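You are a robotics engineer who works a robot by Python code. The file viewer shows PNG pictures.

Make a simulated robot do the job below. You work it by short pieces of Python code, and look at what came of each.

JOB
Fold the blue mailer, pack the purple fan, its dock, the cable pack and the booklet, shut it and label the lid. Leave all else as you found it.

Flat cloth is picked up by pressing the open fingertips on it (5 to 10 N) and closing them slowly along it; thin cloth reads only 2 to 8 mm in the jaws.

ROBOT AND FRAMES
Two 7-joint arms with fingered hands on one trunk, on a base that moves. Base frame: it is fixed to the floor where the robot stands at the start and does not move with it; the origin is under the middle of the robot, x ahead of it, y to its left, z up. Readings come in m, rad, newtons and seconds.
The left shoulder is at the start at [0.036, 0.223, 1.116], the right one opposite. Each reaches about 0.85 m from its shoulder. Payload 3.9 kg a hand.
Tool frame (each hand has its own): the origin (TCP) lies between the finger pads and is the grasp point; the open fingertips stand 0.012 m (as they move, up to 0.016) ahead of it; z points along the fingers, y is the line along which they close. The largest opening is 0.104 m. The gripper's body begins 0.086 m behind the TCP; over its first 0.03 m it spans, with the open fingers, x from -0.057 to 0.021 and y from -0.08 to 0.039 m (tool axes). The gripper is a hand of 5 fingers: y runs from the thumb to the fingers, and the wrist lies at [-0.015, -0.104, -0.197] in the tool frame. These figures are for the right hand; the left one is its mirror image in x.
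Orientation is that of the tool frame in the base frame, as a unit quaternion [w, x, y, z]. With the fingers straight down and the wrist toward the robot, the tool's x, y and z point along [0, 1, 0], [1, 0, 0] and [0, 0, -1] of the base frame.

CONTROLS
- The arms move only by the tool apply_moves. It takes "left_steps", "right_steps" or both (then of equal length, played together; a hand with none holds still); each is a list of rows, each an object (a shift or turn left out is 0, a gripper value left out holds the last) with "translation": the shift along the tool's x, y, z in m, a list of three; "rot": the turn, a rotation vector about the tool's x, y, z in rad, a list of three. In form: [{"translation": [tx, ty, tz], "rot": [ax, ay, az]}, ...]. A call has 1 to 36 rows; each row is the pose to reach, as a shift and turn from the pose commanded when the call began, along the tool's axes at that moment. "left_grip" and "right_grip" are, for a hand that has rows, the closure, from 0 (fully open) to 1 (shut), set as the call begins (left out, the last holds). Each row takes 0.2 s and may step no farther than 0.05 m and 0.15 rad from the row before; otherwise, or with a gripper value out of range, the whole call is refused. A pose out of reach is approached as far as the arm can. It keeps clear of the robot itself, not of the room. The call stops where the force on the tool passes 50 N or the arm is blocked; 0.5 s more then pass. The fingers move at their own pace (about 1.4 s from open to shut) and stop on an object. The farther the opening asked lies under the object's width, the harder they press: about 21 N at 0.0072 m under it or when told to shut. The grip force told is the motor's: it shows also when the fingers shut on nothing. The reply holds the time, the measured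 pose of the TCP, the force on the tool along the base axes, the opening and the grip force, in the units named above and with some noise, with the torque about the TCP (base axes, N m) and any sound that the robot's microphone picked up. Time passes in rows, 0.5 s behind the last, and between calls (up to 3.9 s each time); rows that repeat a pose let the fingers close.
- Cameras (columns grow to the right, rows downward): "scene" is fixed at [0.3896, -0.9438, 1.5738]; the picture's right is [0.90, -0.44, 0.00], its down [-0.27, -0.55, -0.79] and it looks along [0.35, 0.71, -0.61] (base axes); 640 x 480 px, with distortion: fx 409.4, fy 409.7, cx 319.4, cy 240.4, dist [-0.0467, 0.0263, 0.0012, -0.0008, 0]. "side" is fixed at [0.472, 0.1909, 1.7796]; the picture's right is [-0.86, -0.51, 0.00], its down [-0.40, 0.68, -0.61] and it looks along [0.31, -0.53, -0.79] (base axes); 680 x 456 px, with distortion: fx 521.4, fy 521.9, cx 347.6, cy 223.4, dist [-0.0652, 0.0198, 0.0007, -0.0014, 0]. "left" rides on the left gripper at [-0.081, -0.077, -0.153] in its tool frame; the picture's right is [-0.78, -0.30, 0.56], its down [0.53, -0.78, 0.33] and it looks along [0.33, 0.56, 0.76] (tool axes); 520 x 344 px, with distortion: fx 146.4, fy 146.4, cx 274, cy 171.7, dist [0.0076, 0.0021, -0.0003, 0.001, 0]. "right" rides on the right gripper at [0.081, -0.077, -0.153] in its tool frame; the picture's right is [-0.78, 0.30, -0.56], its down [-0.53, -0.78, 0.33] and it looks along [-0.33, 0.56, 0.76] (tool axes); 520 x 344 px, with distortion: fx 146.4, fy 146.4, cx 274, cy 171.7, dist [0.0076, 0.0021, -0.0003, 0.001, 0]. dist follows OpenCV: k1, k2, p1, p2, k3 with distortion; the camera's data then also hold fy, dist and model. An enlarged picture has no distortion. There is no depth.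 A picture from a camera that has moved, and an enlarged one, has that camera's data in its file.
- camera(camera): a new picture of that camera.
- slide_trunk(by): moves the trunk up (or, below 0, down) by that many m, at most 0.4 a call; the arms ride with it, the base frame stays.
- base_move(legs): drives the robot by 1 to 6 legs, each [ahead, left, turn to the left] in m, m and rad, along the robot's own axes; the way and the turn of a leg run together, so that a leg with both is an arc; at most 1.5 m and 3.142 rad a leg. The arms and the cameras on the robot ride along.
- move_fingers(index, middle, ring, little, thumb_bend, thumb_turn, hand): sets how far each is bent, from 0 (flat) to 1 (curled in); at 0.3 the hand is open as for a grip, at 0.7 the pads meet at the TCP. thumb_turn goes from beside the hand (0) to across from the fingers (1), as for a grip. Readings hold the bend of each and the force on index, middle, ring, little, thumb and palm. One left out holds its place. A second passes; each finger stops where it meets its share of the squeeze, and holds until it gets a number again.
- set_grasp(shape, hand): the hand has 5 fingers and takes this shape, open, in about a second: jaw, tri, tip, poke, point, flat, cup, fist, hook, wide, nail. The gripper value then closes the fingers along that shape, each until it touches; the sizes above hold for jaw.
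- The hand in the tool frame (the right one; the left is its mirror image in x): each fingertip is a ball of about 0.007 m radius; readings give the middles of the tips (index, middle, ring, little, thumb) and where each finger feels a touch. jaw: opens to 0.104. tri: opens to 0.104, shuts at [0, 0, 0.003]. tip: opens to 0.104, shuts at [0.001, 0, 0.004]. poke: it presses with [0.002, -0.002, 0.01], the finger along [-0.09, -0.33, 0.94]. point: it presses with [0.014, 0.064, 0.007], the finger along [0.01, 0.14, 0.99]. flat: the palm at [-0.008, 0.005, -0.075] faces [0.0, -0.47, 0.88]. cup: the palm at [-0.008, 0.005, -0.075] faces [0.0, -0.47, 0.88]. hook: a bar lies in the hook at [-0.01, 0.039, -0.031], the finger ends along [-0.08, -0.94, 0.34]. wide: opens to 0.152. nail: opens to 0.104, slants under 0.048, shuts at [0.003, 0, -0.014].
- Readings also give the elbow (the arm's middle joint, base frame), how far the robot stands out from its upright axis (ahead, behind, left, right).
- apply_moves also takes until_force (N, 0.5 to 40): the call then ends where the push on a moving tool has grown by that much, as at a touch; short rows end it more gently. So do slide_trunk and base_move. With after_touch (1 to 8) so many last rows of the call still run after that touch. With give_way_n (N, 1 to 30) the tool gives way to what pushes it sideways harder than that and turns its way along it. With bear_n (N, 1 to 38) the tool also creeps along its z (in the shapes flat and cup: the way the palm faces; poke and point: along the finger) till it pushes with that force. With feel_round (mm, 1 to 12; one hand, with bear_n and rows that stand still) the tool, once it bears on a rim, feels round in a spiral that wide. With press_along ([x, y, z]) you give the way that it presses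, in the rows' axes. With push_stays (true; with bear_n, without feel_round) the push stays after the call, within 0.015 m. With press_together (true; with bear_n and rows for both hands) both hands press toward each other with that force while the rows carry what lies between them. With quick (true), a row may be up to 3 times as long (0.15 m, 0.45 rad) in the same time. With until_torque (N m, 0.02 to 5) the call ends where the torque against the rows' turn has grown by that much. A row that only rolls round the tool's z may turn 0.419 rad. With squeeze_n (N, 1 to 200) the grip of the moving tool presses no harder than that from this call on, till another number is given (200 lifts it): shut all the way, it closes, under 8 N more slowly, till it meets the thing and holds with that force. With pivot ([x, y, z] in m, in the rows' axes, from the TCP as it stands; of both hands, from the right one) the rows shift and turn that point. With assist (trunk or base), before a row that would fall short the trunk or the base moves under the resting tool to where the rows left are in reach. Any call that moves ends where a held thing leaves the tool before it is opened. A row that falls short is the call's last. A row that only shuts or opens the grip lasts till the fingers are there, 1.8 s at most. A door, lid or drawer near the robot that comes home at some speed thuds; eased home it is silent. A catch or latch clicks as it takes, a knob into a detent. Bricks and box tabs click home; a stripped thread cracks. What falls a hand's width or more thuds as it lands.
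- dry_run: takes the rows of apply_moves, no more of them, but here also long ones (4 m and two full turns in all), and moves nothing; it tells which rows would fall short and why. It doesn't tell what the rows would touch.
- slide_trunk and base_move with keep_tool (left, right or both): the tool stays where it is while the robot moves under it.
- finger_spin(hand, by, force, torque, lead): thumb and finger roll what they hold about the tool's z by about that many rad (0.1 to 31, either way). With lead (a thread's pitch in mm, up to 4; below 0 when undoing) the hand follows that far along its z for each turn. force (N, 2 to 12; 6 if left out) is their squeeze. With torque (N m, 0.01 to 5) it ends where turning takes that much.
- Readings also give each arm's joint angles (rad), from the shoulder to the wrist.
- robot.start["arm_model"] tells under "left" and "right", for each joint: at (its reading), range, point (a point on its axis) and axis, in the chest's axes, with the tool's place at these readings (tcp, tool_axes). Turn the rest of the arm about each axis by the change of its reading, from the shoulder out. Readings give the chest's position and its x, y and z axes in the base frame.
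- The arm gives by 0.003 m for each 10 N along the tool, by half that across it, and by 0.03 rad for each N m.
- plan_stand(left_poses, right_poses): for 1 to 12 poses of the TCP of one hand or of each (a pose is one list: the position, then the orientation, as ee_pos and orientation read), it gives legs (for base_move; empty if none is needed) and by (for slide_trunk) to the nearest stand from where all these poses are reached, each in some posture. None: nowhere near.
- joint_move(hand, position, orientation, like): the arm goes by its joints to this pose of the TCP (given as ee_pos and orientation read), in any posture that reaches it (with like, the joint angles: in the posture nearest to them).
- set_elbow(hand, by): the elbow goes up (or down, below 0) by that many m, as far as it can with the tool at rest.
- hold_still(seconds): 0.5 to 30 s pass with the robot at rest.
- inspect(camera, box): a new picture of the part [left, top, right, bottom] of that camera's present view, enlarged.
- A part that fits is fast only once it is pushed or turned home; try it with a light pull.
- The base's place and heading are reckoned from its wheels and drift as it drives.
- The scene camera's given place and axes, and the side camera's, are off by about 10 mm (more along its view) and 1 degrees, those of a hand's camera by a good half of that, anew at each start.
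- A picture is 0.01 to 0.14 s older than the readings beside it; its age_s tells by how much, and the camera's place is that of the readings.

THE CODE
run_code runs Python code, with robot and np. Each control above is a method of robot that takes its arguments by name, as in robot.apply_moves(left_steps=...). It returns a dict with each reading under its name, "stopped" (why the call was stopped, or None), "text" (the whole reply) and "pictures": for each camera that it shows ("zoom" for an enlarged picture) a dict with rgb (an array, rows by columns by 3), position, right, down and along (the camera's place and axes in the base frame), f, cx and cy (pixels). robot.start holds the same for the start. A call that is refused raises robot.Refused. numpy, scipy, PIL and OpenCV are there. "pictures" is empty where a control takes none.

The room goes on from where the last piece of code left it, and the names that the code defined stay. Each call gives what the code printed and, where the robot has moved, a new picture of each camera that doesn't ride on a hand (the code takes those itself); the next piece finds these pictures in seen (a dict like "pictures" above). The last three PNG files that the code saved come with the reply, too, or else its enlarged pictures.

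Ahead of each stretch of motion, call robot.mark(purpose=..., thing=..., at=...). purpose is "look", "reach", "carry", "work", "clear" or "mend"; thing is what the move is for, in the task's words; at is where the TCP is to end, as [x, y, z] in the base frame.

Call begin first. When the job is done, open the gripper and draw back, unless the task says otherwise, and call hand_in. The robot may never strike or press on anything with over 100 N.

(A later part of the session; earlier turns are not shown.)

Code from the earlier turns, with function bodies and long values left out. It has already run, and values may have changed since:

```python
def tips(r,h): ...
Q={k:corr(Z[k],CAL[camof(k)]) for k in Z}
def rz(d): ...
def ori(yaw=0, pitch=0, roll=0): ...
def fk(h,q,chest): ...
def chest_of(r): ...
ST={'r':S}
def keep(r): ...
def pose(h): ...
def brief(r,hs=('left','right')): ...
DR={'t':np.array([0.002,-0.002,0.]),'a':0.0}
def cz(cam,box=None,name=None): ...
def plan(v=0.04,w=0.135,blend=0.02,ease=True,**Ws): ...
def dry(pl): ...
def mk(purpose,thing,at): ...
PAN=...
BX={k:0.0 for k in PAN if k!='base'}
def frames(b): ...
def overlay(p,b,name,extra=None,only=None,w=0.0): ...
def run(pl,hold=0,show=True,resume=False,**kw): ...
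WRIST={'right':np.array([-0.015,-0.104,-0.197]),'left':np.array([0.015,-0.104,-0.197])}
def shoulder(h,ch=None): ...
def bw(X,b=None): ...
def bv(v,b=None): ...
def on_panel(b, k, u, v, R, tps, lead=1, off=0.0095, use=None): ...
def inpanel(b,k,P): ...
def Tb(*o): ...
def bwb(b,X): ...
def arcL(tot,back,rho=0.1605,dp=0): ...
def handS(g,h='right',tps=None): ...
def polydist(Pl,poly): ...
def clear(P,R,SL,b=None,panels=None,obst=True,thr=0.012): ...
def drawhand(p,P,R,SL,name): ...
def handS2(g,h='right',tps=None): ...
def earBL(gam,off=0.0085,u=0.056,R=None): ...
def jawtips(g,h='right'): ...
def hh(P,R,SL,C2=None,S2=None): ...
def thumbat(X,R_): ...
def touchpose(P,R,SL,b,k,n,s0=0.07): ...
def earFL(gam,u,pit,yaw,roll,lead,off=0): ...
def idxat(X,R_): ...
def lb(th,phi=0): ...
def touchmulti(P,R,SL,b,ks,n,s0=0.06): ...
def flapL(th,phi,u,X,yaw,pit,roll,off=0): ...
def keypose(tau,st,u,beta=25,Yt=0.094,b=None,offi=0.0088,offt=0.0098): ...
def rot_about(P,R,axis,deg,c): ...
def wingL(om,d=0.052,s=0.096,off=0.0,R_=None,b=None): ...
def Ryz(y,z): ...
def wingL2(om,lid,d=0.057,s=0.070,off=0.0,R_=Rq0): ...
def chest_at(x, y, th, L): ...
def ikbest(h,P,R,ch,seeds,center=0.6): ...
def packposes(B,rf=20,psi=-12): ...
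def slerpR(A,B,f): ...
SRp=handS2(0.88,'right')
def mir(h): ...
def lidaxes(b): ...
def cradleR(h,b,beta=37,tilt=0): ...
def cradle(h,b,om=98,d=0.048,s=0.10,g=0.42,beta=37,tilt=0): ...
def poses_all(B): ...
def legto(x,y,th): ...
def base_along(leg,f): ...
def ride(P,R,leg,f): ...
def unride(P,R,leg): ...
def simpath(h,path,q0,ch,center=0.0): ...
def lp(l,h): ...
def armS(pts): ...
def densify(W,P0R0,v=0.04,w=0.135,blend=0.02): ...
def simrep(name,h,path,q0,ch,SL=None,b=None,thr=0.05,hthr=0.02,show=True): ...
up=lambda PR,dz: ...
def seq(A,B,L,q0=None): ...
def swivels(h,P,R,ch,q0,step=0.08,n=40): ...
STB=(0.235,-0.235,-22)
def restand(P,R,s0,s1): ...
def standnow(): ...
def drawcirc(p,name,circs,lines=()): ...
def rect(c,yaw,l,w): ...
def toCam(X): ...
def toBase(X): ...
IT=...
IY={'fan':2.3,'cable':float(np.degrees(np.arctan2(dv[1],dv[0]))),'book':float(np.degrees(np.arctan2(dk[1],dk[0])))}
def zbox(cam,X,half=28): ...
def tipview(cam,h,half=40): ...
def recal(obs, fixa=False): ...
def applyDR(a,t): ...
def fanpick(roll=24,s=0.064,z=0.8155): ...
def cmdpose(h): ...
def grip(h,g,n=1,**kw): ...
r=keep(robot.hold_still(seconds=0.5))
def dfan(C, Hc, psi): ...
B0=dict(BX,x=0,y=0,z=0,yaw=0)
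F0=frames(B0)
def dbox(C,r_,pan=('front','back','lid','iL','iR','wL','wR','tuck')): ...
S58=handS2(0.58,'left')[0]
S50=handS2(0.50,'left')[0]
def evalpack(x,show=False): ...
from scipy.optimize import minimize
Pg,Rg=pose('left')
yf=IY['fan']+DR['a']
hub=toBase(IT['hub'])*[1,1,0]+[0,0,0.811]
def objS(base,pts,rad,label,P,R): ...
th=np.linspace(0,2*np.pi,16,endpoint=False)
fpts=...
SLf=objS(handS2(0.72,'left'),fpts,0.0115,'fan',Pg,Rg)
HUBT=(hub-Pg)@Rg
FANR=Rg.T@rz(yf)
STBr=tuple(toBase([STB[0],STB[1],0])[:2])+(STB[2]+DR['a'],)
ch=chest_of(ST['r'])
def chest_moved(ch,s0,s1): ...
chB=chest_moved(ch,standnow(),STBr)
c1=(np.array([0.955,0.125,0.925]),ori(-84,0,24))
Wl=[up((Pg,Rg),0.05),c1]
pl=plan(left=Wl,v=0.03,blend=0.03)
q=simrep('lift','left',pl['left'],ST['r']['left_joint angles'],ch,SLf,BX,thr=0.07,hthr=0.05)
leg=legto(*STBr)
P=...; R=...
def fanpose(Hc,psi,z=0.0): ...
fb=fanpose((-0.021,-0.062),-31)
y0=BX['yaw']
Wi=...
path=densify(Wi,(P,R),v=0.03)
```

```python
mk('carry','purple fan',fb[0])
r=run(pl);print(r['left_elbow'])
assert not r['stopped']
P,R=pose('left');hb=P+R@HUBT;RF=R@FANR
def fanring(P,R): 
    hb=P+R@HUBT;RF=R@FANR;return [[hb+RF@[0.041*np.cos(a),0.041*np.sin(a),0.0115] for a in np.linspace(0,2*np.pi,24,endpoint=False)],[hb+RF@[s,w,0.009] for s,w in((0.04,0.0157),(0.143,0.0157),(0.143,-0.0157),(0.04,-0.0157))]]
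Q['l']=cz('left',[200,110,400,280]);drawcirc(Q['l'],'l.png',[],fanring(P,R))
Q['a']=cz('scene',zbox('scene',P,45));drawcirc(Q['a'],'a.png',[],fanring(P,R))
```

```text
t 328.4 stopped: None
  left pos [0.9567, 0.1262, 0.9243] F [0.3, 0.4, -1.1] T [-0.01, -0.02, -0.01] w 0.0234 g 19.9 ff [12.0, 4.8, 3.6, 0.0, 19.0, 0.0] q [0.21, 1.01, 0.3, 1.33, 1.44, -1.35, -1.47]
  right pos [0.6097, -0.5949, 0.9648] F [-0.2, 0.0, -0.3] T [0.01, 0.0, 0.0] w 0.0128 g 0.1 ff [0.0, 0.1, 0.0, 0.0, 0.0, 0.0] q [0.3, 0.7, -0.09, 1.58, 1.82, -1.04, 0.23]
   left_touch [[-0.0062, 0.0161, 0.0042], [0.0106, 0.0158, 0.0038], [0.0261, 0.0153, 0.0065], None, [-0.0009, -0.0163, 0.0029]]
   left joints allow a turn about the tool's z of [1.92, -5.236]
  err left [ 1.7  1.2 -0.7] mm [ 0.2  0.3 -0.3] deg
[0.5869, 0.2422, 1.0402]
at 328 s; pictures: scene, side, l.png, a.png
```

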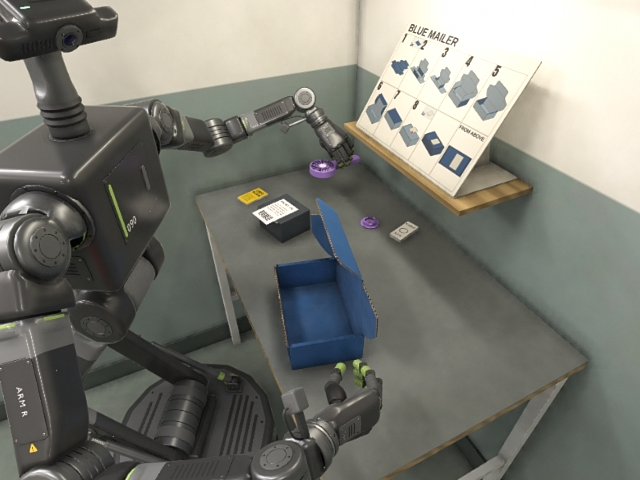

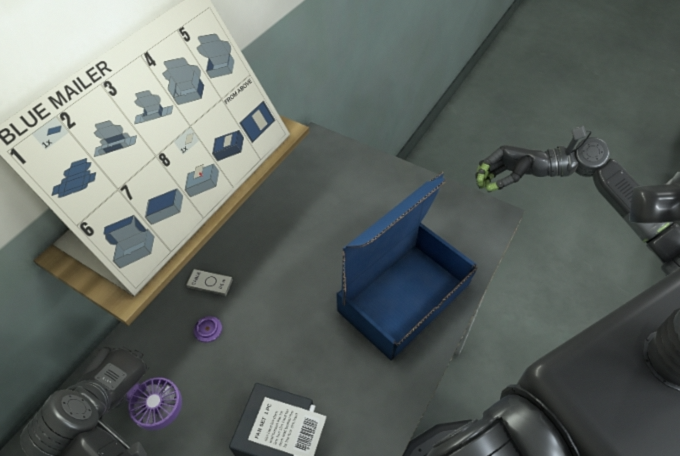

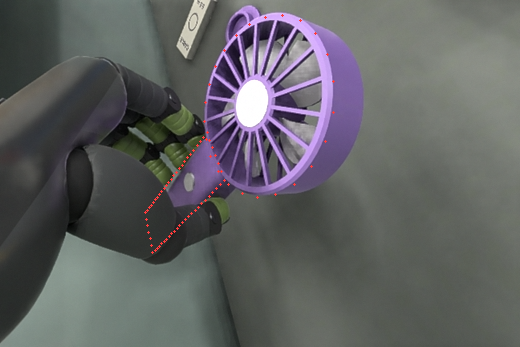

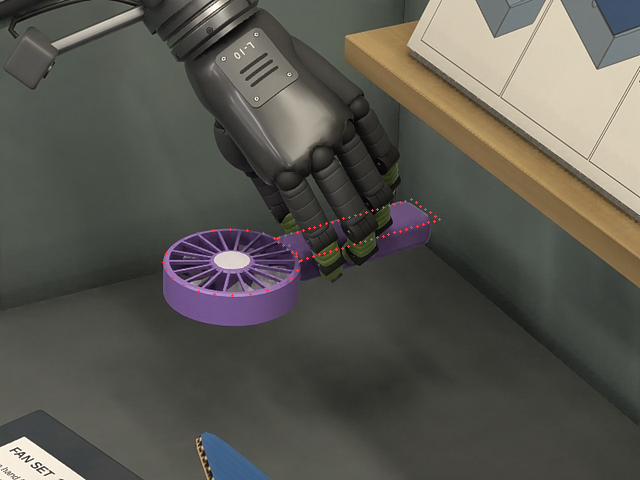

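```python
r=keep(robot.base_move(legs=[legto(*STBr)]));brief(r);print(r['robot x, y, heading'],r['left_elbow'],r['left_fingertips'])
Q['t1'],im=tipview('scene','left');im.save('a.png')
Q['t2'],im=tipview('scene','right');im.save('b.png')
Q['t3'],im=tipview('side','right');im.save('c.png')
```

```text
t 330.2 stopped: None
  left pos [0.8566, 0.1446, 0.9255] F [0.5, 0.0, -1.6] T [-0.02, -0.01, 0.01] w 0.0233 g 20.4 ff [11.8, 4.4, 4.0, 0.1, 18.1, 0.1] q [0.21, 1.01, 0.3, 1.34, 1.44, -1.35, -1.46]
  right pos [0.6097, -0.6131, 0.9636] F [-0.7, 0.6, -0.6] T [0.01, 0.0, -0.03] w 0.0128 g 0.1 ff [0.1, 0.1, 0.1, 0.1, 0.0, 0.0] q [0.3, 0.7, -0.09, 1.58, 1.82, -1.04, 0.23]
   left_touch [[-0.0061, 0.0165, 0.0036], [0.0115, 0.0152, 0.0042], [0.026, 0.0154, 0.0056], None, [-0.0012, -0.0158, 0.0029]]
[0.232, -0.2406, -0.361] [0.4727, 0.2105, 1.0375] [[-0.0055, 0.0206, 0.0047], [0.0111, 0.0203, 0.0041], [0.0267, 0.0164, -0.0003], [0.0427, 0.0158, -0.0124], [-0.0009, -0.0209, 0.0037]]
scene left [[311.0, 283.0], [332.0, 262.0], [346.0, 235.0], [359.0, 200.0], [270.0, 247.0]] mm/px 0.54
scene right [[332.0, 167.0], [335.0, 216.0], [345.0, 275.0], [362.0, 339.0], [242.0, 198.0]] mm/px 0.28
side right [[324.0, 208.0], [322.0, 232.0], [328.0, 242.0], [344.0, 236.0], [379.0, 253.0]] mm/px 0.38
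at 330 s; pictures: scene, side, a.png, b.png, c.png
```

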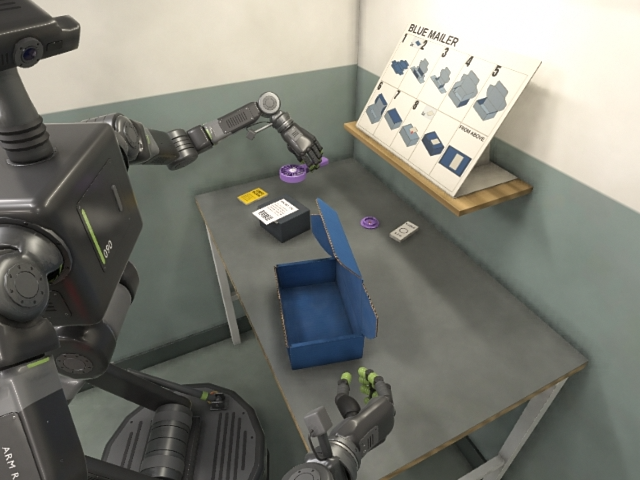

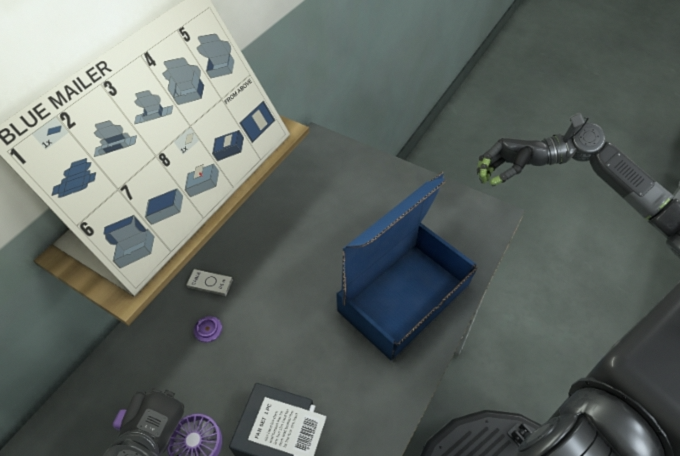

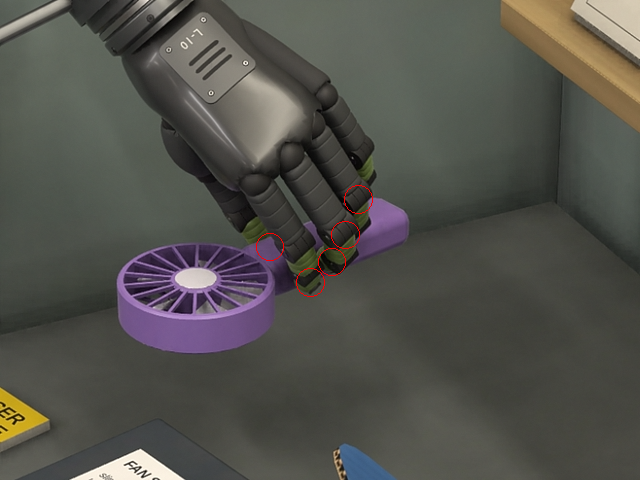

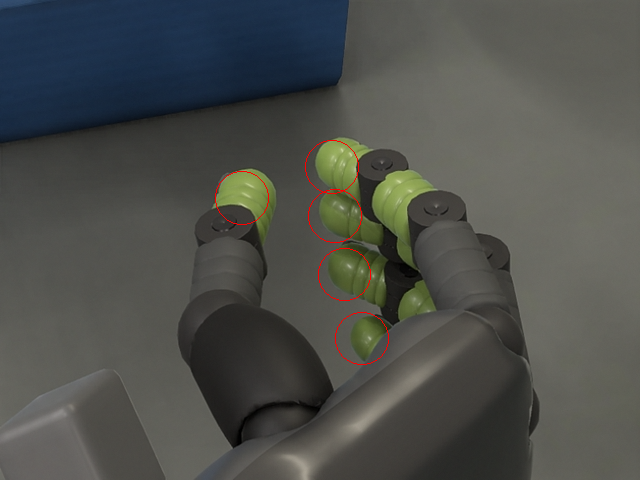

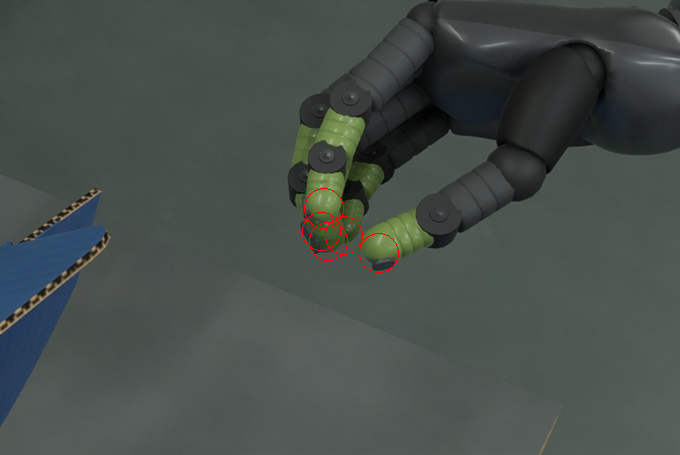

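```python
tl,tr=tips(ST['r'],'left'),tips(ST['r'],'right')
applyDR(*recal([('t1',tl[0],311,280),('t2',tr[0],340,164),('t2',tr[4],247,194),('t2',tr[1],342,213),('t3',tr[4],382,249),('t3',tr[0],324,205)]))
Q['a']=cz('scene',[262,240,372,380]); Q['b']=cz('side',[325,200,490,370])
overlay(Q['a'],BX,'a.png',only=['front','back','oL','oR','iL','iR','sL','sR']);overlay(Q['b'],BX,'b.png',only=['front','back','oL','oR','iL','iR','wL','sL','sR'])
fb=fanpose((-0.021,-0.062),-31);y0=BX['yaw'];ch=chest_of(ST['r'])
for pit,yw in((0,-52),(-15,-55),(-22,-58)):
    Wi=[(bw([-0.03,0.28,0.135]),ori(y0-65,pit,12)),(bw([-0.06,0.15,0.132]),ori(y0+yw,pit,14)),(fanpose((-0.035,-0.045),-33,0.10)),fanpose((-0.021,-0.062),-31,0.055),fb]
    pl=plan(left=Wi,v=0.035,blend=0.02)
    q2=simrep('fanIn',"left",pl['left'],ST['r']['left_joint angles'],ch,SLf,BX,thr=0.06,hthr=0.025)
```

```text
shift at [ 0.65 -0.49  0.  ] [-1.1   0.46 -0.09] res [ 0.1  1.5 -0.9  0.7 -0.1  1.  -0.6  0.7 -2.   0.6 -1.1  0.5 -0. ]
DR {'t': array([-0.0026, -0.0076,  0.    ]), 'a': np.float64(1.2475196854427926)} box 0.6593 -0.3513 -14.72
  fanIn 20 err 0.000 margin 0.11 j4 wd 0.26-0.51 q [ 0.5  0.2 -0.9  1.8 -0.2 -1.5  0.4] el [ 0.49 -0.05  0.92] {'wL': ('fan', 13), 'oL': ('fan', 22), 'sL': ('fan', 21), 'iL': ('fan', 21), 'lid': ('f3', 12), 'front': ('fan', 15), 'back': ('fan', 11), 'eFR': ('fan', 18), 'oR': ('fan', 21), 'sR': ('fan', 23), 'iR': ('fan', 15), 'base': ('fan', -1), 'eBR': ('fan', 24), 'table': ('fan', 3)}
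  fanIn 20 err 0.000 margin 0.14 j6 wd 0.29-0.50 q [ 0.6  0.2 -1.   1.8 -0.1 -1.6  0.4] el [ 0.51 -0.04  0.93] {'wL': ('f3', 6), 'oL': ('fan', 22), 'sL': ('fan', 22), 'iL': ('fan', 22), 'lid': ('f3', 12), 'front': ('fan', 15), 'back': ('fan', 11), 'eFR': ('fan', 18), 'oR': ('fan', 21), 'sR': ('fan', 23), 'iR': ('fan', 15), 'base': ('fan', -1), 'eBR': ('fan', 24), 'table': ('fan', 3)}
  fanIn 20 err 0.000 margin 0.05 j6 wd 0.31-0.50 q [ 0.6  0.2 -1.   1.8 -0.1 -1.6  0.5] el [ 0.52 -0.04  0.93] {'wL': ('f3', 3), 'oL': ('fan', 23), 'sL': ('fan', 23), 'iL': ('fan', 23), 'lid': ('f3', 12), 'front': ('fan', 15), 'back': ('fan', 11), 'eFR': ('fan', 18), 'oR': ('fan', 21), 'sR': ('fan', 23), 'iR': ('fan', 15), 'base': ('fan', -1), 'eBR': ('fan', 24), 'table': ('fan', 3)}
at 330 s; pictures: a.png, b.png
```

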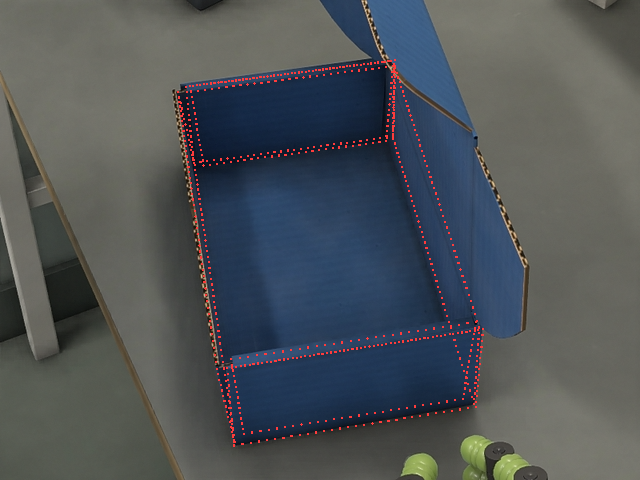

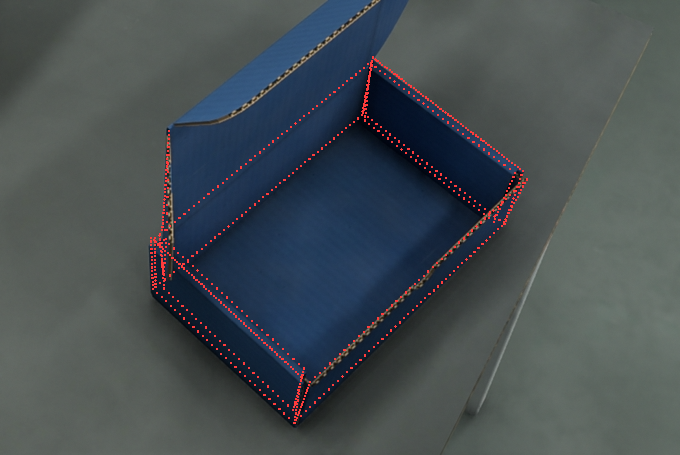

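```python
c=bw([0,0.0025,0]);BX.update(x=float(c[0]),y=float(c[1]))
fb=fanpose((-0.021,-0.061),-31)
for pit,yw,X,z in((-14,-58,-0.068,0.13),(-12,-65,-0.072,0.125),(-16,-62,-0.075,0.128)):
    Wi=[(bw([-0.035,0.28,0.132]),ori(y0-68,pit,12)),(bw([X,0.16,z]),ori(y0+yw,pit,14)),(bw([X+0.01,0.09,z]),ori(y0+yw+10,pit*0.7,17)),(fanpose((-0.037,-0.045),-33,0.10)),fanpose((-0.021,-0.061),-31,0.055),up(fb,0.012)]
    pl=plan(left=Wi,v=0.035,blend=0.02)
    q2=simrep('fanIn',"left",pl['left'],ST['r']['left_joint angles'],ch,SLf,BX,thr=0.06,hthr=0.02)
dry(pl)
```

```text
fanIn 20 err 0.000 margin 0.12 j6 wd 0.28-0.50 q [ 0.6  0.2 -1.   1.8 -0.1 -1.6  0.4] el [ 0.52 -0.04  0.93] {'wL': ('f3', 16), 'front': ('fan', 16), 'lid': ('f3', 13), 'back': ('fan', 11), 'iR': ('fan', 16), 'eFR': ('fan', 19), 'base': ('fan', 11), 'table': ('fan', 15)}
  fanIn 20 err 0.000 margin 0.15 j4 wd 0.28-0.50 q [ 0.5  0.2 -1.   1.8 -0.1 -1.6  0.4] el [ 0.51 -0.04  0.92] {'oL': ('fan', 18), 'sL': ('fan', 18), 'iL': ('fan', 19), 'front': ('fan', 16), 'lid': ('f3', 13), 'back': ('fan', 11), 'iR': ('fan', 16), 'eFR': ('fan', 19), 'base': ('fan', 11), 'table': ('fan', 15)}
  fanIn 20 err 0.000 margin 0.12 j6 wd 0.28-0.50 q [ 0.6  0.2 -1.   1.8 -0.1 -1.6  0.4] el [ 0.52 -0.04  0.93] {'front': ('fan', 16), 'back': ('fan', 11), 'lid': ('f3', 13), 'iR': ('fan', 16), 'eFR': ('fan', 19), 'base': ('fan', 11), 'table': ('fan', 15)}
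20 rows: every row is in reach
left fingertips at the last pose, as now bent (base frame): [[0.681, -0.375, 0.827], [0.692, -0.364, 0.833], [0.698, -0.353, 0.843], [0.705, -0.346, 0.861], [0.655, -0.343, 0.829]]
at 330 s; pictures: scene, side
```

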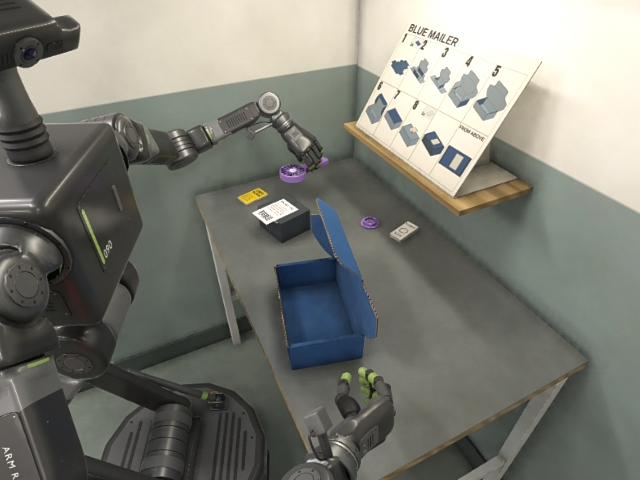

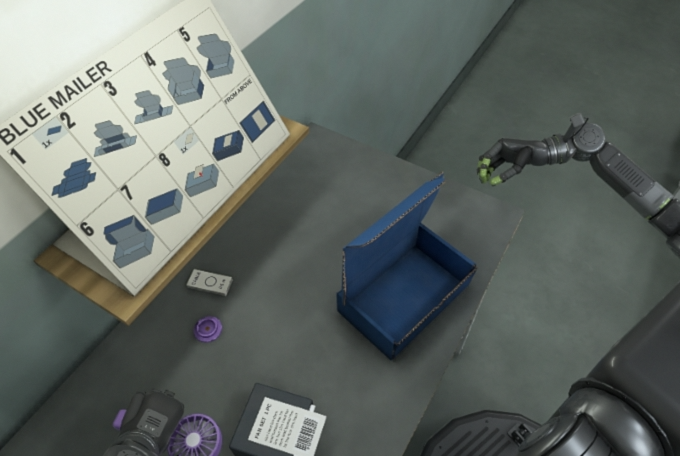

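```python
pit,yw,X,z=-14,-63,-0.073,0.128
Wi=[(bw([-0.035,0.28,0.134]),ori(y0-68,pit,12)),(bw([X,0.16,z]),ori(y0+yw,pit,14)),(bw([X+0.01,0.09,z]),ori(y0+yw+10,pit*0.7,17)),(fanpose((-0.037,-0.045),-33,0.10)),fanpose((-0.022,-0.061),-31,0.06),up(fb,0.012)]
pl=plan(left=Wi,v=0.028,blend=0.02)
r=run(pl);print(r['left_elbow'])
P,R=pose('left')
Q['l']=cz('left',[170,40,460,300]);overlay(Q['l'],BX,'l.png',only=['base','front','back','iL','iR'],extra=fanring(P,R)[0])
Q['a']=cz('scene',[262,220,382,380]);drawcirc(Q['a'],'a.png',[],fanring(P,R))
Q['b']=cz('side',[325,200,490,370]);drawcirc(Q['b'],'b.png',[],fanring(P,R))
```

```text
t 336.4 stopped: None
  left pos [0.669, -0.3579, 0.832] F [0.6, 0.7, -1.6] T [0.02, -0.03, -0.01] w 0.0233 g 19.8 ff [12.0, 4.5, 2.6, 0.0, 18.3, 0.0] q [0.55, 0.23, -0.98, 1.86, -0.08, -1.58, 0.4]
  right pos [0.6085, -0.6168, 0.9641] F [0.5, 0.3, 0.1] T [-0.04, 0.0, 0.03] w 0.0128 g 0.0 ff [0.0, 0.1, 0.0, 0.0, 0.1, 0.0] q [0.3, 0.7, -0.09, 1.58, 1.82, -1.04, 0.24]
   left_touch [[-0.0051, 0.0161, 0.0044], [0.0097, 0.0147, 0.0026], [0.0273, 0.0152, 0.0066], None, [-0.0002, -0.0168, 0.0024]]
   left joints allow a turn about the tool's z of [3.665, -1.222]
  err left [-0.3 -0.   0.3] mm [ 0.1 -0.  -0.1] deg
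[0.5116, -0.0386, 0.9251]
at 336 s; pictures: scene, side, l.png, a.png, b.png
```

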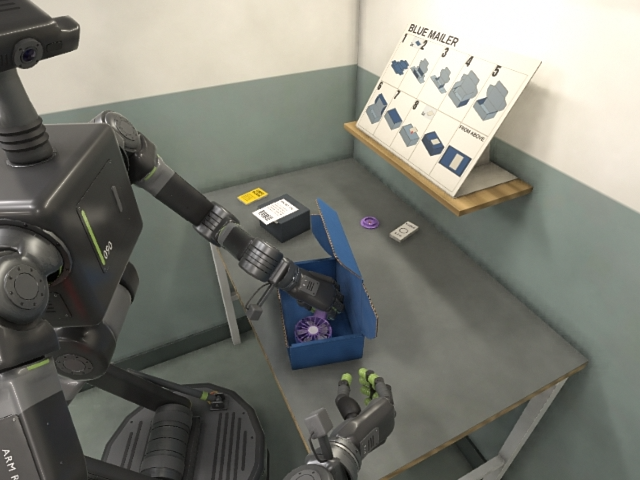

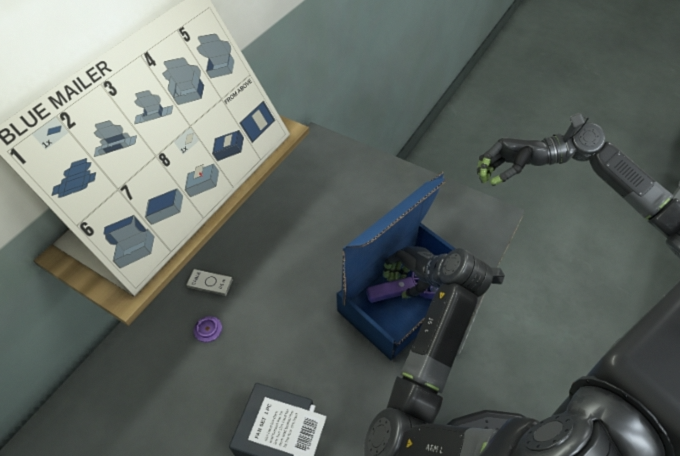

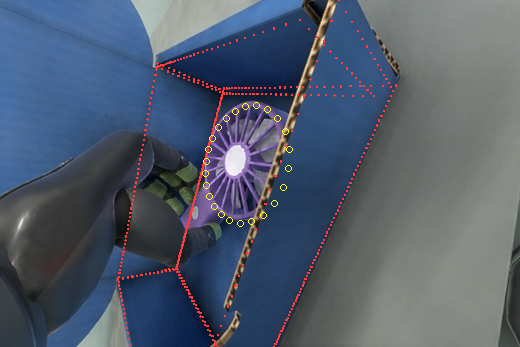

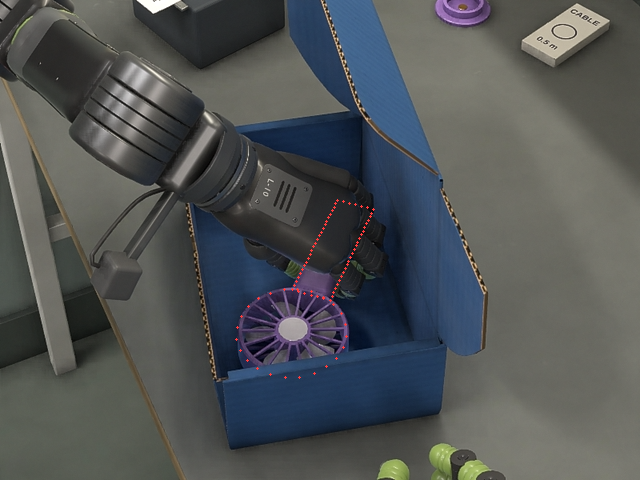

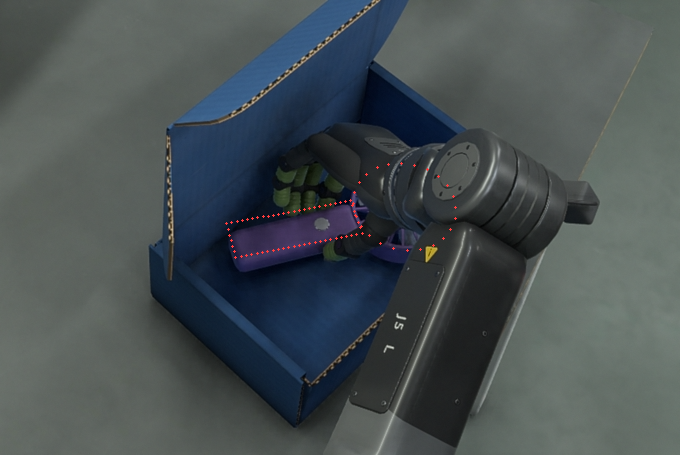

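```python
P,R=pose('left');dn=(R.T@[0,0,-1.0]).tolist()
st=[{'translation':[a*s for a in dn]} for s in(0.005,0.009,0.012,0.013,0.013,0.013)]
r=keep(robot.apply_moves(left_steps=st,bear_n=13,press_along=dn,push_stays=True));brief(r,('left',))
SR42=handS2(0.42,'right');TR42=jawtips(0.42,'right');fm=np.array([l.startswith('f') for l in SR42[1]]);SRf=(SR42[0][fm],SR42[1][fm])
def wingR(om,lid,d=0.050,s=0.051,off=0.0,beta=None):
    be=np.interp(om,[5,100],[0,40]) if beta is None else beta
    R_=rz(be)@Ryz([1,0,0],[0,1,-0.3])@rz(-6);bb=dict(BX,wR=om,lid=lid)
    P,_=on_panel(bb,'wR',d,s,R_,TR42,lead=1,use=[1],off=0.0095);n=-frames(bb)['wR'][:3,2]
    P,_=touchpose(P,R_,SRf,bb,'wR',n,s0=0.03);return (P+off*n,R_)
CR=pose('left')[0]+SLf[0][:,:3]@pose('left')[1].T;SRh=SLf
for om,ld in[(-10,3),(10,6),(30,8),(50,9),(70,8),(85,6),(100,4)]:
    P,R=wingR(om,ld);bb=dict(BX,wR=om,lid=ld)
    print(om,P.round(3),(inpanel(bb,'wR',P+TR42@R.T)*1000).round(0).tolist(),clear(P,R,SR42,bb,thr=0.02),hh(P,R,SR42,CR,SRh))
```

```text
t 338.1 stopped: None
  left pos [0.669, -0.3588, 0.8176] F [-0.4, 2.0, 10.5] T [0.11, -0.14, 0.04] w 0.024 g 19.7 ff [12.5, 5.1, 8.7, 0.1, 20.9, 0.0] q [0.53, 0.23, -1.0, 1.83, -0.12, -1.53, 0.42]
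   left_mean force [0.11, 2.19, 14.39]
   left_still pressing with 13
   left_touch [[-0.0057, 0.0148, 0.0042], [0.0102, 0.0143, 0.0032], [0.0274, 0.0142, 0.005], None, [0.0005, -0.0169, 0.0029]]
   right_mean force [0.07, 0.32, -0.07]
   left joints allow a turn about the tool's z of [3.665, -1.222]
-10 [ 0.668 -0.522  0.94 ] [[46.0, 67.0, -9.0], [50.0, 51.0, -8.0], [59.0, 36.0, -9.0], [78.0, 27.0, -5.0], [37.0, 59.0, 66.0]] [('wR', 'f1', 0)] ('thumb', 'palm', 91)
10 [ 0.648 -0.522  0.939] [[46.0, 67.0, -8.0], [50.0, 51.0, -9.0], [58.0, 36.0, -12.0], [77.0, 26.0, -15.0], [66.0, 63.0, 64.0]] [('wR', 'f0', 0)] ('thumb', 'palm', 95)
30 [ 0.631 -0.521  0.936] [[47.0, 68.0, -9.0], [50.0, 51.0, -10.0], [56.0, 36.0, -16.0], [71.0, 26.0, -28.0], [99.0, 66.0, 46.0]] [('wR', 'f0', 0)] ('f1', 'palm', 98)
50 [ 0.618 -0.515  0.933] [[48.0, 68.0, -9.0], [50.0, 51.0, -11.0], [52.0, 36.0, -19.0], [60.0, 25.0, -36.0], [120.0, 67.0, 14.0]] [('wR', 'f0', 0)] ('f1', 'palm', 85)
70 [ 0.612 -0.505  0.932] [[50.0, 68.0, -8.0], [50.0, 51.0, -11.0], [48.0, 36.0, -19.0], [47.0, 25.0, -38.0], [124.0, 65.0, -22.0]] [('wR', 'f0', 0)] ('f1', 'palm', 70)
85 [ 0.613 -0.496  0.933] [[52.0, 68.0, -8.0], [50.0, 51.0, -11.0], [45.0, 36.0, -17.0], [36.0, 25.0, -34.0], [116.0, 62.0, -48.0]] [('wR', 'f0', 0)] ('f1', 'palm', 59)
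100 [ 0.617 -0.486  0.934] [[53.0, 68.0, -8.0], [50.0, 51.0, -10.0], [43.0, 36.0, -14.0], [28.0, 25.0, -26.0], [98.0, 59.0, -69.0]] [('wR', 'f0', 0), ('oR', 'f3', 15), ('sR', 'f3', 15), ('iR', 'f3', 18)] ('f2', 'palm', 47)
at 338 s; pictures: scene, side
```

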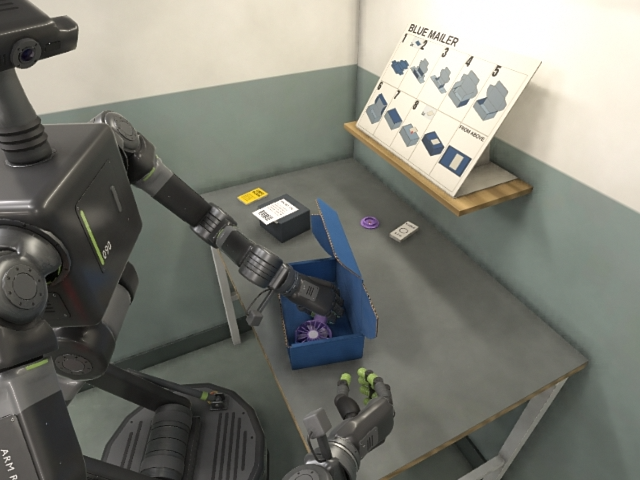

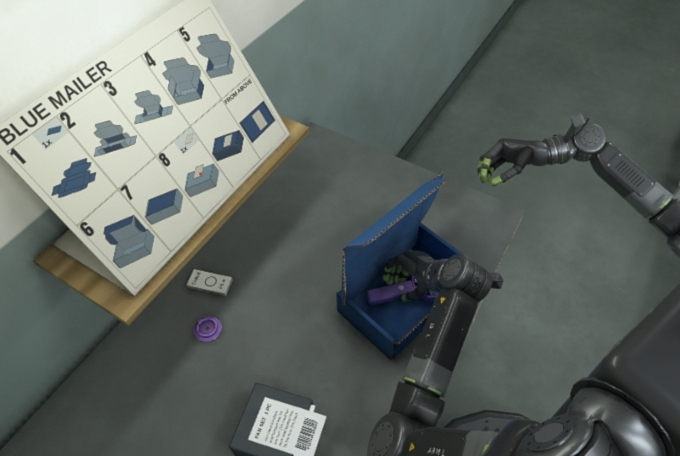

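```python
def wingR(om,lid,d=0.050,s=0.053,off=0.0,beta=None):
    be=np.interp(om,[5,100],[0,35]) if beta is None else beta
    R_=rz(be)@Ryz([1,0,0],[0,1,-0.7]);bb=dict(BX,wR=om,lid=lid)
    P,_=on_panel(bb,'wR',d,s,R_,TR42,lead=0,use=[0],off=0.0095);n=-frames(bb)['wR'][:3,2]
    P,_=touchpose(P,R_,SRf,bb,'wR',n,s0=0.03);return (P+off*n,R_)
for om,ld in[(-10,3),(10,6),(30,8),(50,9),(70,8),(85,6),(100,4)]:
    P,R=wingR(om,ld);bb=dict(BX,wR=om,lid=ld)
    print(om,P.round(3),(inpanel(bb,'wR',P+TR42@R.T)*1000).round(0).tolist(),clear(P,R,SR42,bb,thr=0.02),hh(P,R,SR42,CR,SRh))
wr0=wingR(-10,3,off=0.010)
Wa=[(wr0[0]+bv([0.008,-0.045,0.005]),wr0[1]),wr0]
pl=plan(right=Wa,v=0.03,blend=0.015)
ch=chest_of(ST['r'])
q=simrep('appr','right',pl['right'],ST['r']['right_joint angles'],ch,SR42,BX,hthr=0.03)
print([clear(P,R,SRp,BX,thr=0.02) for P,R in pl['right']])
Wfold=[wingR(om,ld,off=-0.002) for om,ld in[(-10,3),(10,6),(30,8),(50,9),(70,8),(85,6),(100,4)]]
q=simrep('fold','right',densify(Wfold,wr0),q,ch)
dry({'right':pl['right']+Wfold})
Q['a']=cz('scene',[320,260,420,400]);overlay(Q['a'],BX,'a.png',only=['wR','lid','oR'])
```

```text
-10 [ 0.668 -0.527  0.931] [[50.0, 53.0, -8.0], [59.0, 39.0, -6.0], [72.0, 27.0, -4.0], [93.0, 24.0, 1.0], [41.0, 54.0, 67.0]] [('wR', 'f0', 0)] ('thumb', 'palm', 92)
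10 [ 0.647 -0.526  0.93 ] [[50.0, 53.0, -8.0], [59.0, 39.0, -9.0], [72.0, 27.0, -11.0], [93.0, 24.0, -14.0], [70.0, 58.0, 64.0]] [('wR', 'f0', 0)] ('thumb', 'palm', 97)
30 [ 0.63  -0.523  0.927] [[50.0, 53.0, -9.0], [58.0, 39.0, -12.0], [68.0, 27.0, -20.0], [86.0, 24.0, -32.0], [101.0, 60.0, 47.0]] [('wR', 'f0', 0)] ('f0', 'palm', 97)
50 [ 0.618 -0.515  0.924] [[50.0, 53.0, -8.0], [56.0, 38.0, -15.0], [61.0, 27.0, -26.0], [71.0, 23.0, -45.0], [121.0, 61.0, 17.0]] [('wR', 'f0', 0)] ('f0', 'palm', 83)
70 [ 0.613 -0.504  0.923] [[50.0, 53.0, -9.0], [51.0, 38.0, -17.0], [51.0, 26.0, -29.0], [51.0, 22.0, -51.0], [125.0, 59.0, -18.0]] [('wR', 'f0', 0)] ('f0', 'palm', 68)
85 [ 0.614 -0.494  0.924] [[50.0, 53.0, -8.0], [48.0, 38.0, -17.0], [43.0, 26.0, -28.0], [35.0, 22.0, -48.0], [117.0, 56.0, -44.0]] [('wR', 'f0', 0)] ('f0', 'palm', 57)
100 [ 0.619 -0.485  0.926] [[50.0, 53.0, -8.0], [45.0, 38.0, -15.0], [36.0, 26.0, -24.0], [21.0, 22.0, -40.0], [100.0, 54.0, -65.0]] [('wR', 'f0', 0), ('oR', 'f2', 15), ('sR', 'f2', 15), ('iR', 'f2', 17)] ('f0', 'palm', 47)
  appr 6 err 0.000 margin 0.86 j4 wd 0.46-0.47 q [ 0.5  0.6 -0.4  1.7  1.3 -0.9  0.5] el [ 0.24 -0.67  0.96] {'wR': ('f1', 9)}
[[], [], [], [('wR', 'f0', 7)], [('wR', 'f0', -7)], [('wR', 'f0', -8)]]
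  fold 5 err 0.000 margin 0.67 j6 wd 0.44-0.50 q [ 0.7  0.5 -0.5  1.4  1.7 -1.3 -0. ] el [ 0.28 -0.66  0.98] {}
13 rows: every row is in reach
right fingertips at the last pose, as now bent (base frame): [[0.63, -0.473, 0.928], [0.633, -0.482, 0.914], [0.638, -0.494, 0.902], [0.646, -0.51, 0.898], [0.606, -0.486, 0.924]]
at 338 s; pictures: scene, side, a.png
```

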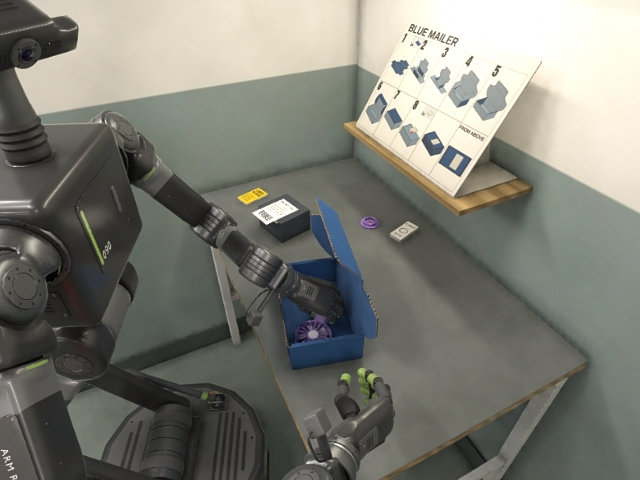

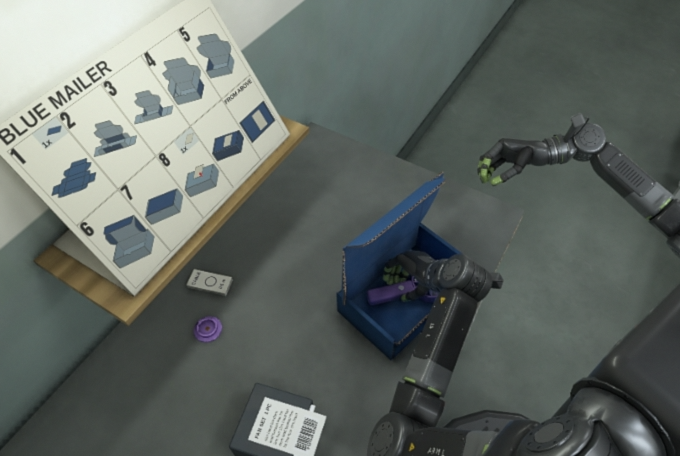

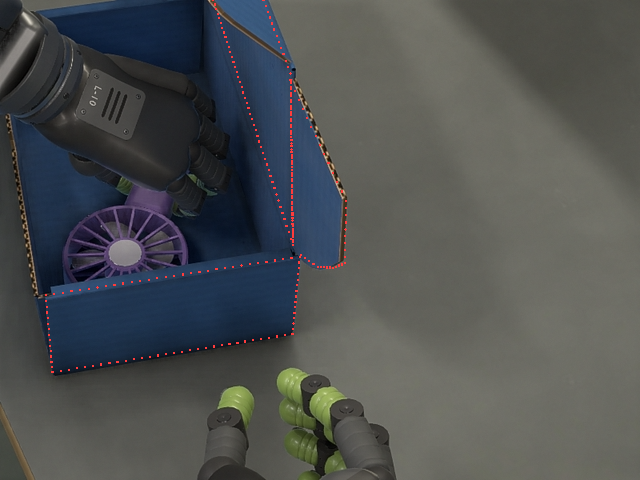

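```python
mk('reach','right lid wing of the mailer',wr0[0])
r=run(plan(right=Wa,v=0.022,blend=0.015),right_grip=0.42,show=False);print(r['stopped'],r['right_force'],r['right_finger forces'],r['right_gripper_width'])
assert not r['stopped'] and max(r['right_finger forces'])<1
mk('work','right lid wing of the mailer',Wfold[-1][0])
r=run(plan(right=Wfold[:4],v=0.016,blend=0.004),resume=True)
b1=dict(BX,lid=9,wR=50)
Q['a']=cz('scene',[290,250,400,390]); Q['b']=cz('side',[370,150,510,290])
overlay(Q['a'],b1,'a.png',extra=tips(r,'right'),only=['lid','wL','wR','tuck','oR']);overlay(Q['b'],b1,'b.png',extra=tips(r,'right'),only=['lid','wL','wR','tuck','oR'])
Q['r']=cz('right',None); overlay(Q['r'],b1,'r.png',extra=tips(r,'right'),only=['lid','wL','wR','tuck','oR'])
```

```text
None [0.5, 0.6, 0.1] [0.0, 0.1, 0.0, 0.0, 0.0, 0.0] 0.0593
t 342.4 stopped: None
  left pos [0.669, -0.3589, 0.8175] F [-0.2, 1.7, 12.1] T [0.12, -0.17, 0.05] w 0.024 g 19.8 ff [11.5, 4.7, 9.3, 0.0, 21.3, 0.0] q [0.53, 0.23, -1.0, 1.83, -0.12, -1.53, 0.42]
  right pos [0.6174, -0.5131, 0.9231] F [2.6, -1.6, -0.2] T [0.03, 0.01, -0.15] w 0.0603 g 0.0 ff [3.0, 0.1, 0.0, 0.1, 0.0, 0.0] q [0.45, 0.65, -0.39, 1.66, 1.6, -1.08, 0.22]
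   left_still pressing with 13
   left_touch [[-0.005, 0.0156, 0.0037], [0.0103, 0.015, 0.0027], [0.0256, 0.0144, 0.0049], None, [-0.0002, -0.017, 0.0025]]
   right_touch [[0.0106, 0.0402, 0.0112], None, None, None, None]
   right joints allow a turn about the tool's z of [2.967, -1.745]
  err right [ 0.6 -0.1 -0.5] mm [-0.1 -0.2 -0.4] deg
at 343 s; pictures: scene, side, a.png, b.png, r.png
```

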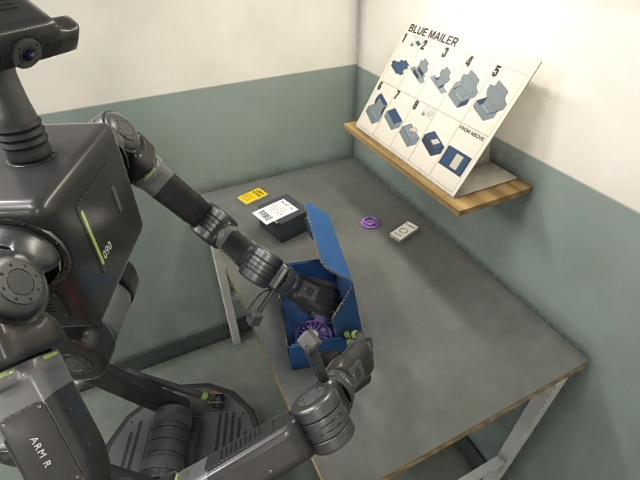

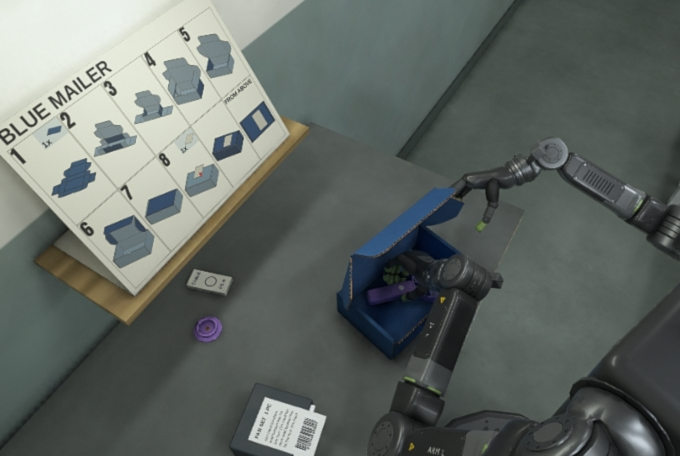

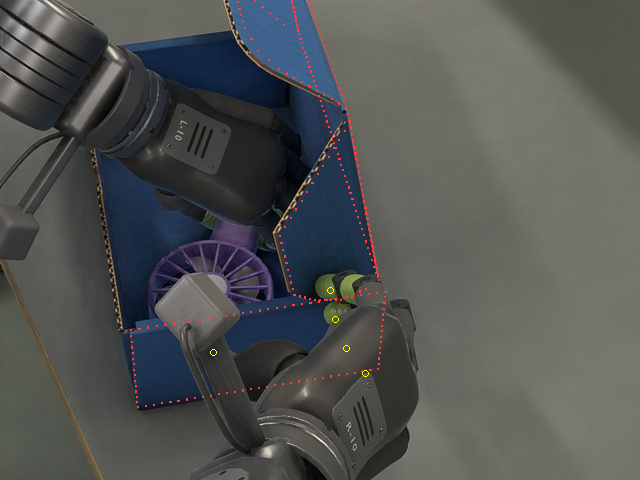

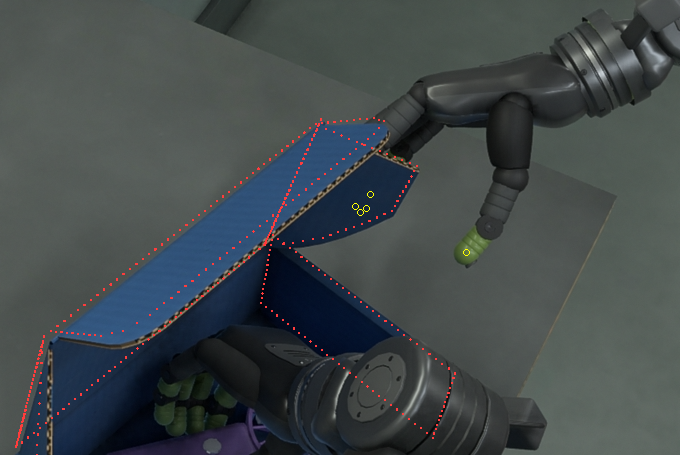

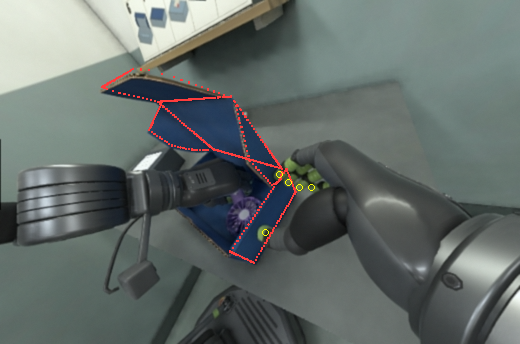

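```python
W2=[wingR(om,ld,off=-0.003) for om,ld in[(70,9),(85,7),(100,4)]]
r=run(plan(right=W2,v=0.016,blend=0.004),resume=True)
b1=dict(BX,lid=5,wR=99)
Q['a']=cz('scene',[290,250,400,390]); Q['b']=cz('side',[370,150,510,290])
overlay(Q['a'],b1,'a.png',extra=tips(r,'right'),only=['lid','wL','wR','tuck','oR']);overlay(Q['b'],b1,'b.png',extra=tips(r,'right'),only=['lid','wL','wR','tuck','oR'])
Q['r']=cz('right',[160,60,360,280]); overlay(Q['r'],b1,'r.png',extra=tips(r,'right'),only=['lid','wL','wR','tuck','oR'])
```

```text
t 343.8 stopped: None
  left pos [0.669, -0.3589, 0.8175] F [-0.4, 2.1, 11.9] T [0.09, -0.12, 0.04] w 0.024 g 19.9 ff [11.6, 4.7, 8.6, 0.0, 20.8, 0.1] q [0.53, 0.23, -1.0, 1.83, -0.12, -1.53, 0.42]
  right pos [0.6212, -0.4818, 0.9253] F [-0.4, -2.7, -0.9] T [0.01, -0.05, -0.05] w 0.0581 g 0.0 ff [1.9, 0.1, 0.0, 0.1, 0.0, 0.1] q [0.64, 0.52, -0.5, 1.43, 1.72, -1.35, -0.02]
   left_still pressing with 13
   left_touch [[-0.0052, 0.0158, 0.0041], [0.0113, 0.0147, 0.003], [0.0262, 0.0134, 0.0038], None, [0.0001, -0.017, 0.0031]]
   right_touch [[0.0105, 0.0412, 0.0051], None, None, None, None]
   right joints allow a turn about the tool's z of [2.618, -1.222]
  err right [ 1.1  0.4 -0.5] mm [0.1 0.2 0.2] deg
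at 344 s; pictures: scene, side, a.png, b.png, r.png
```

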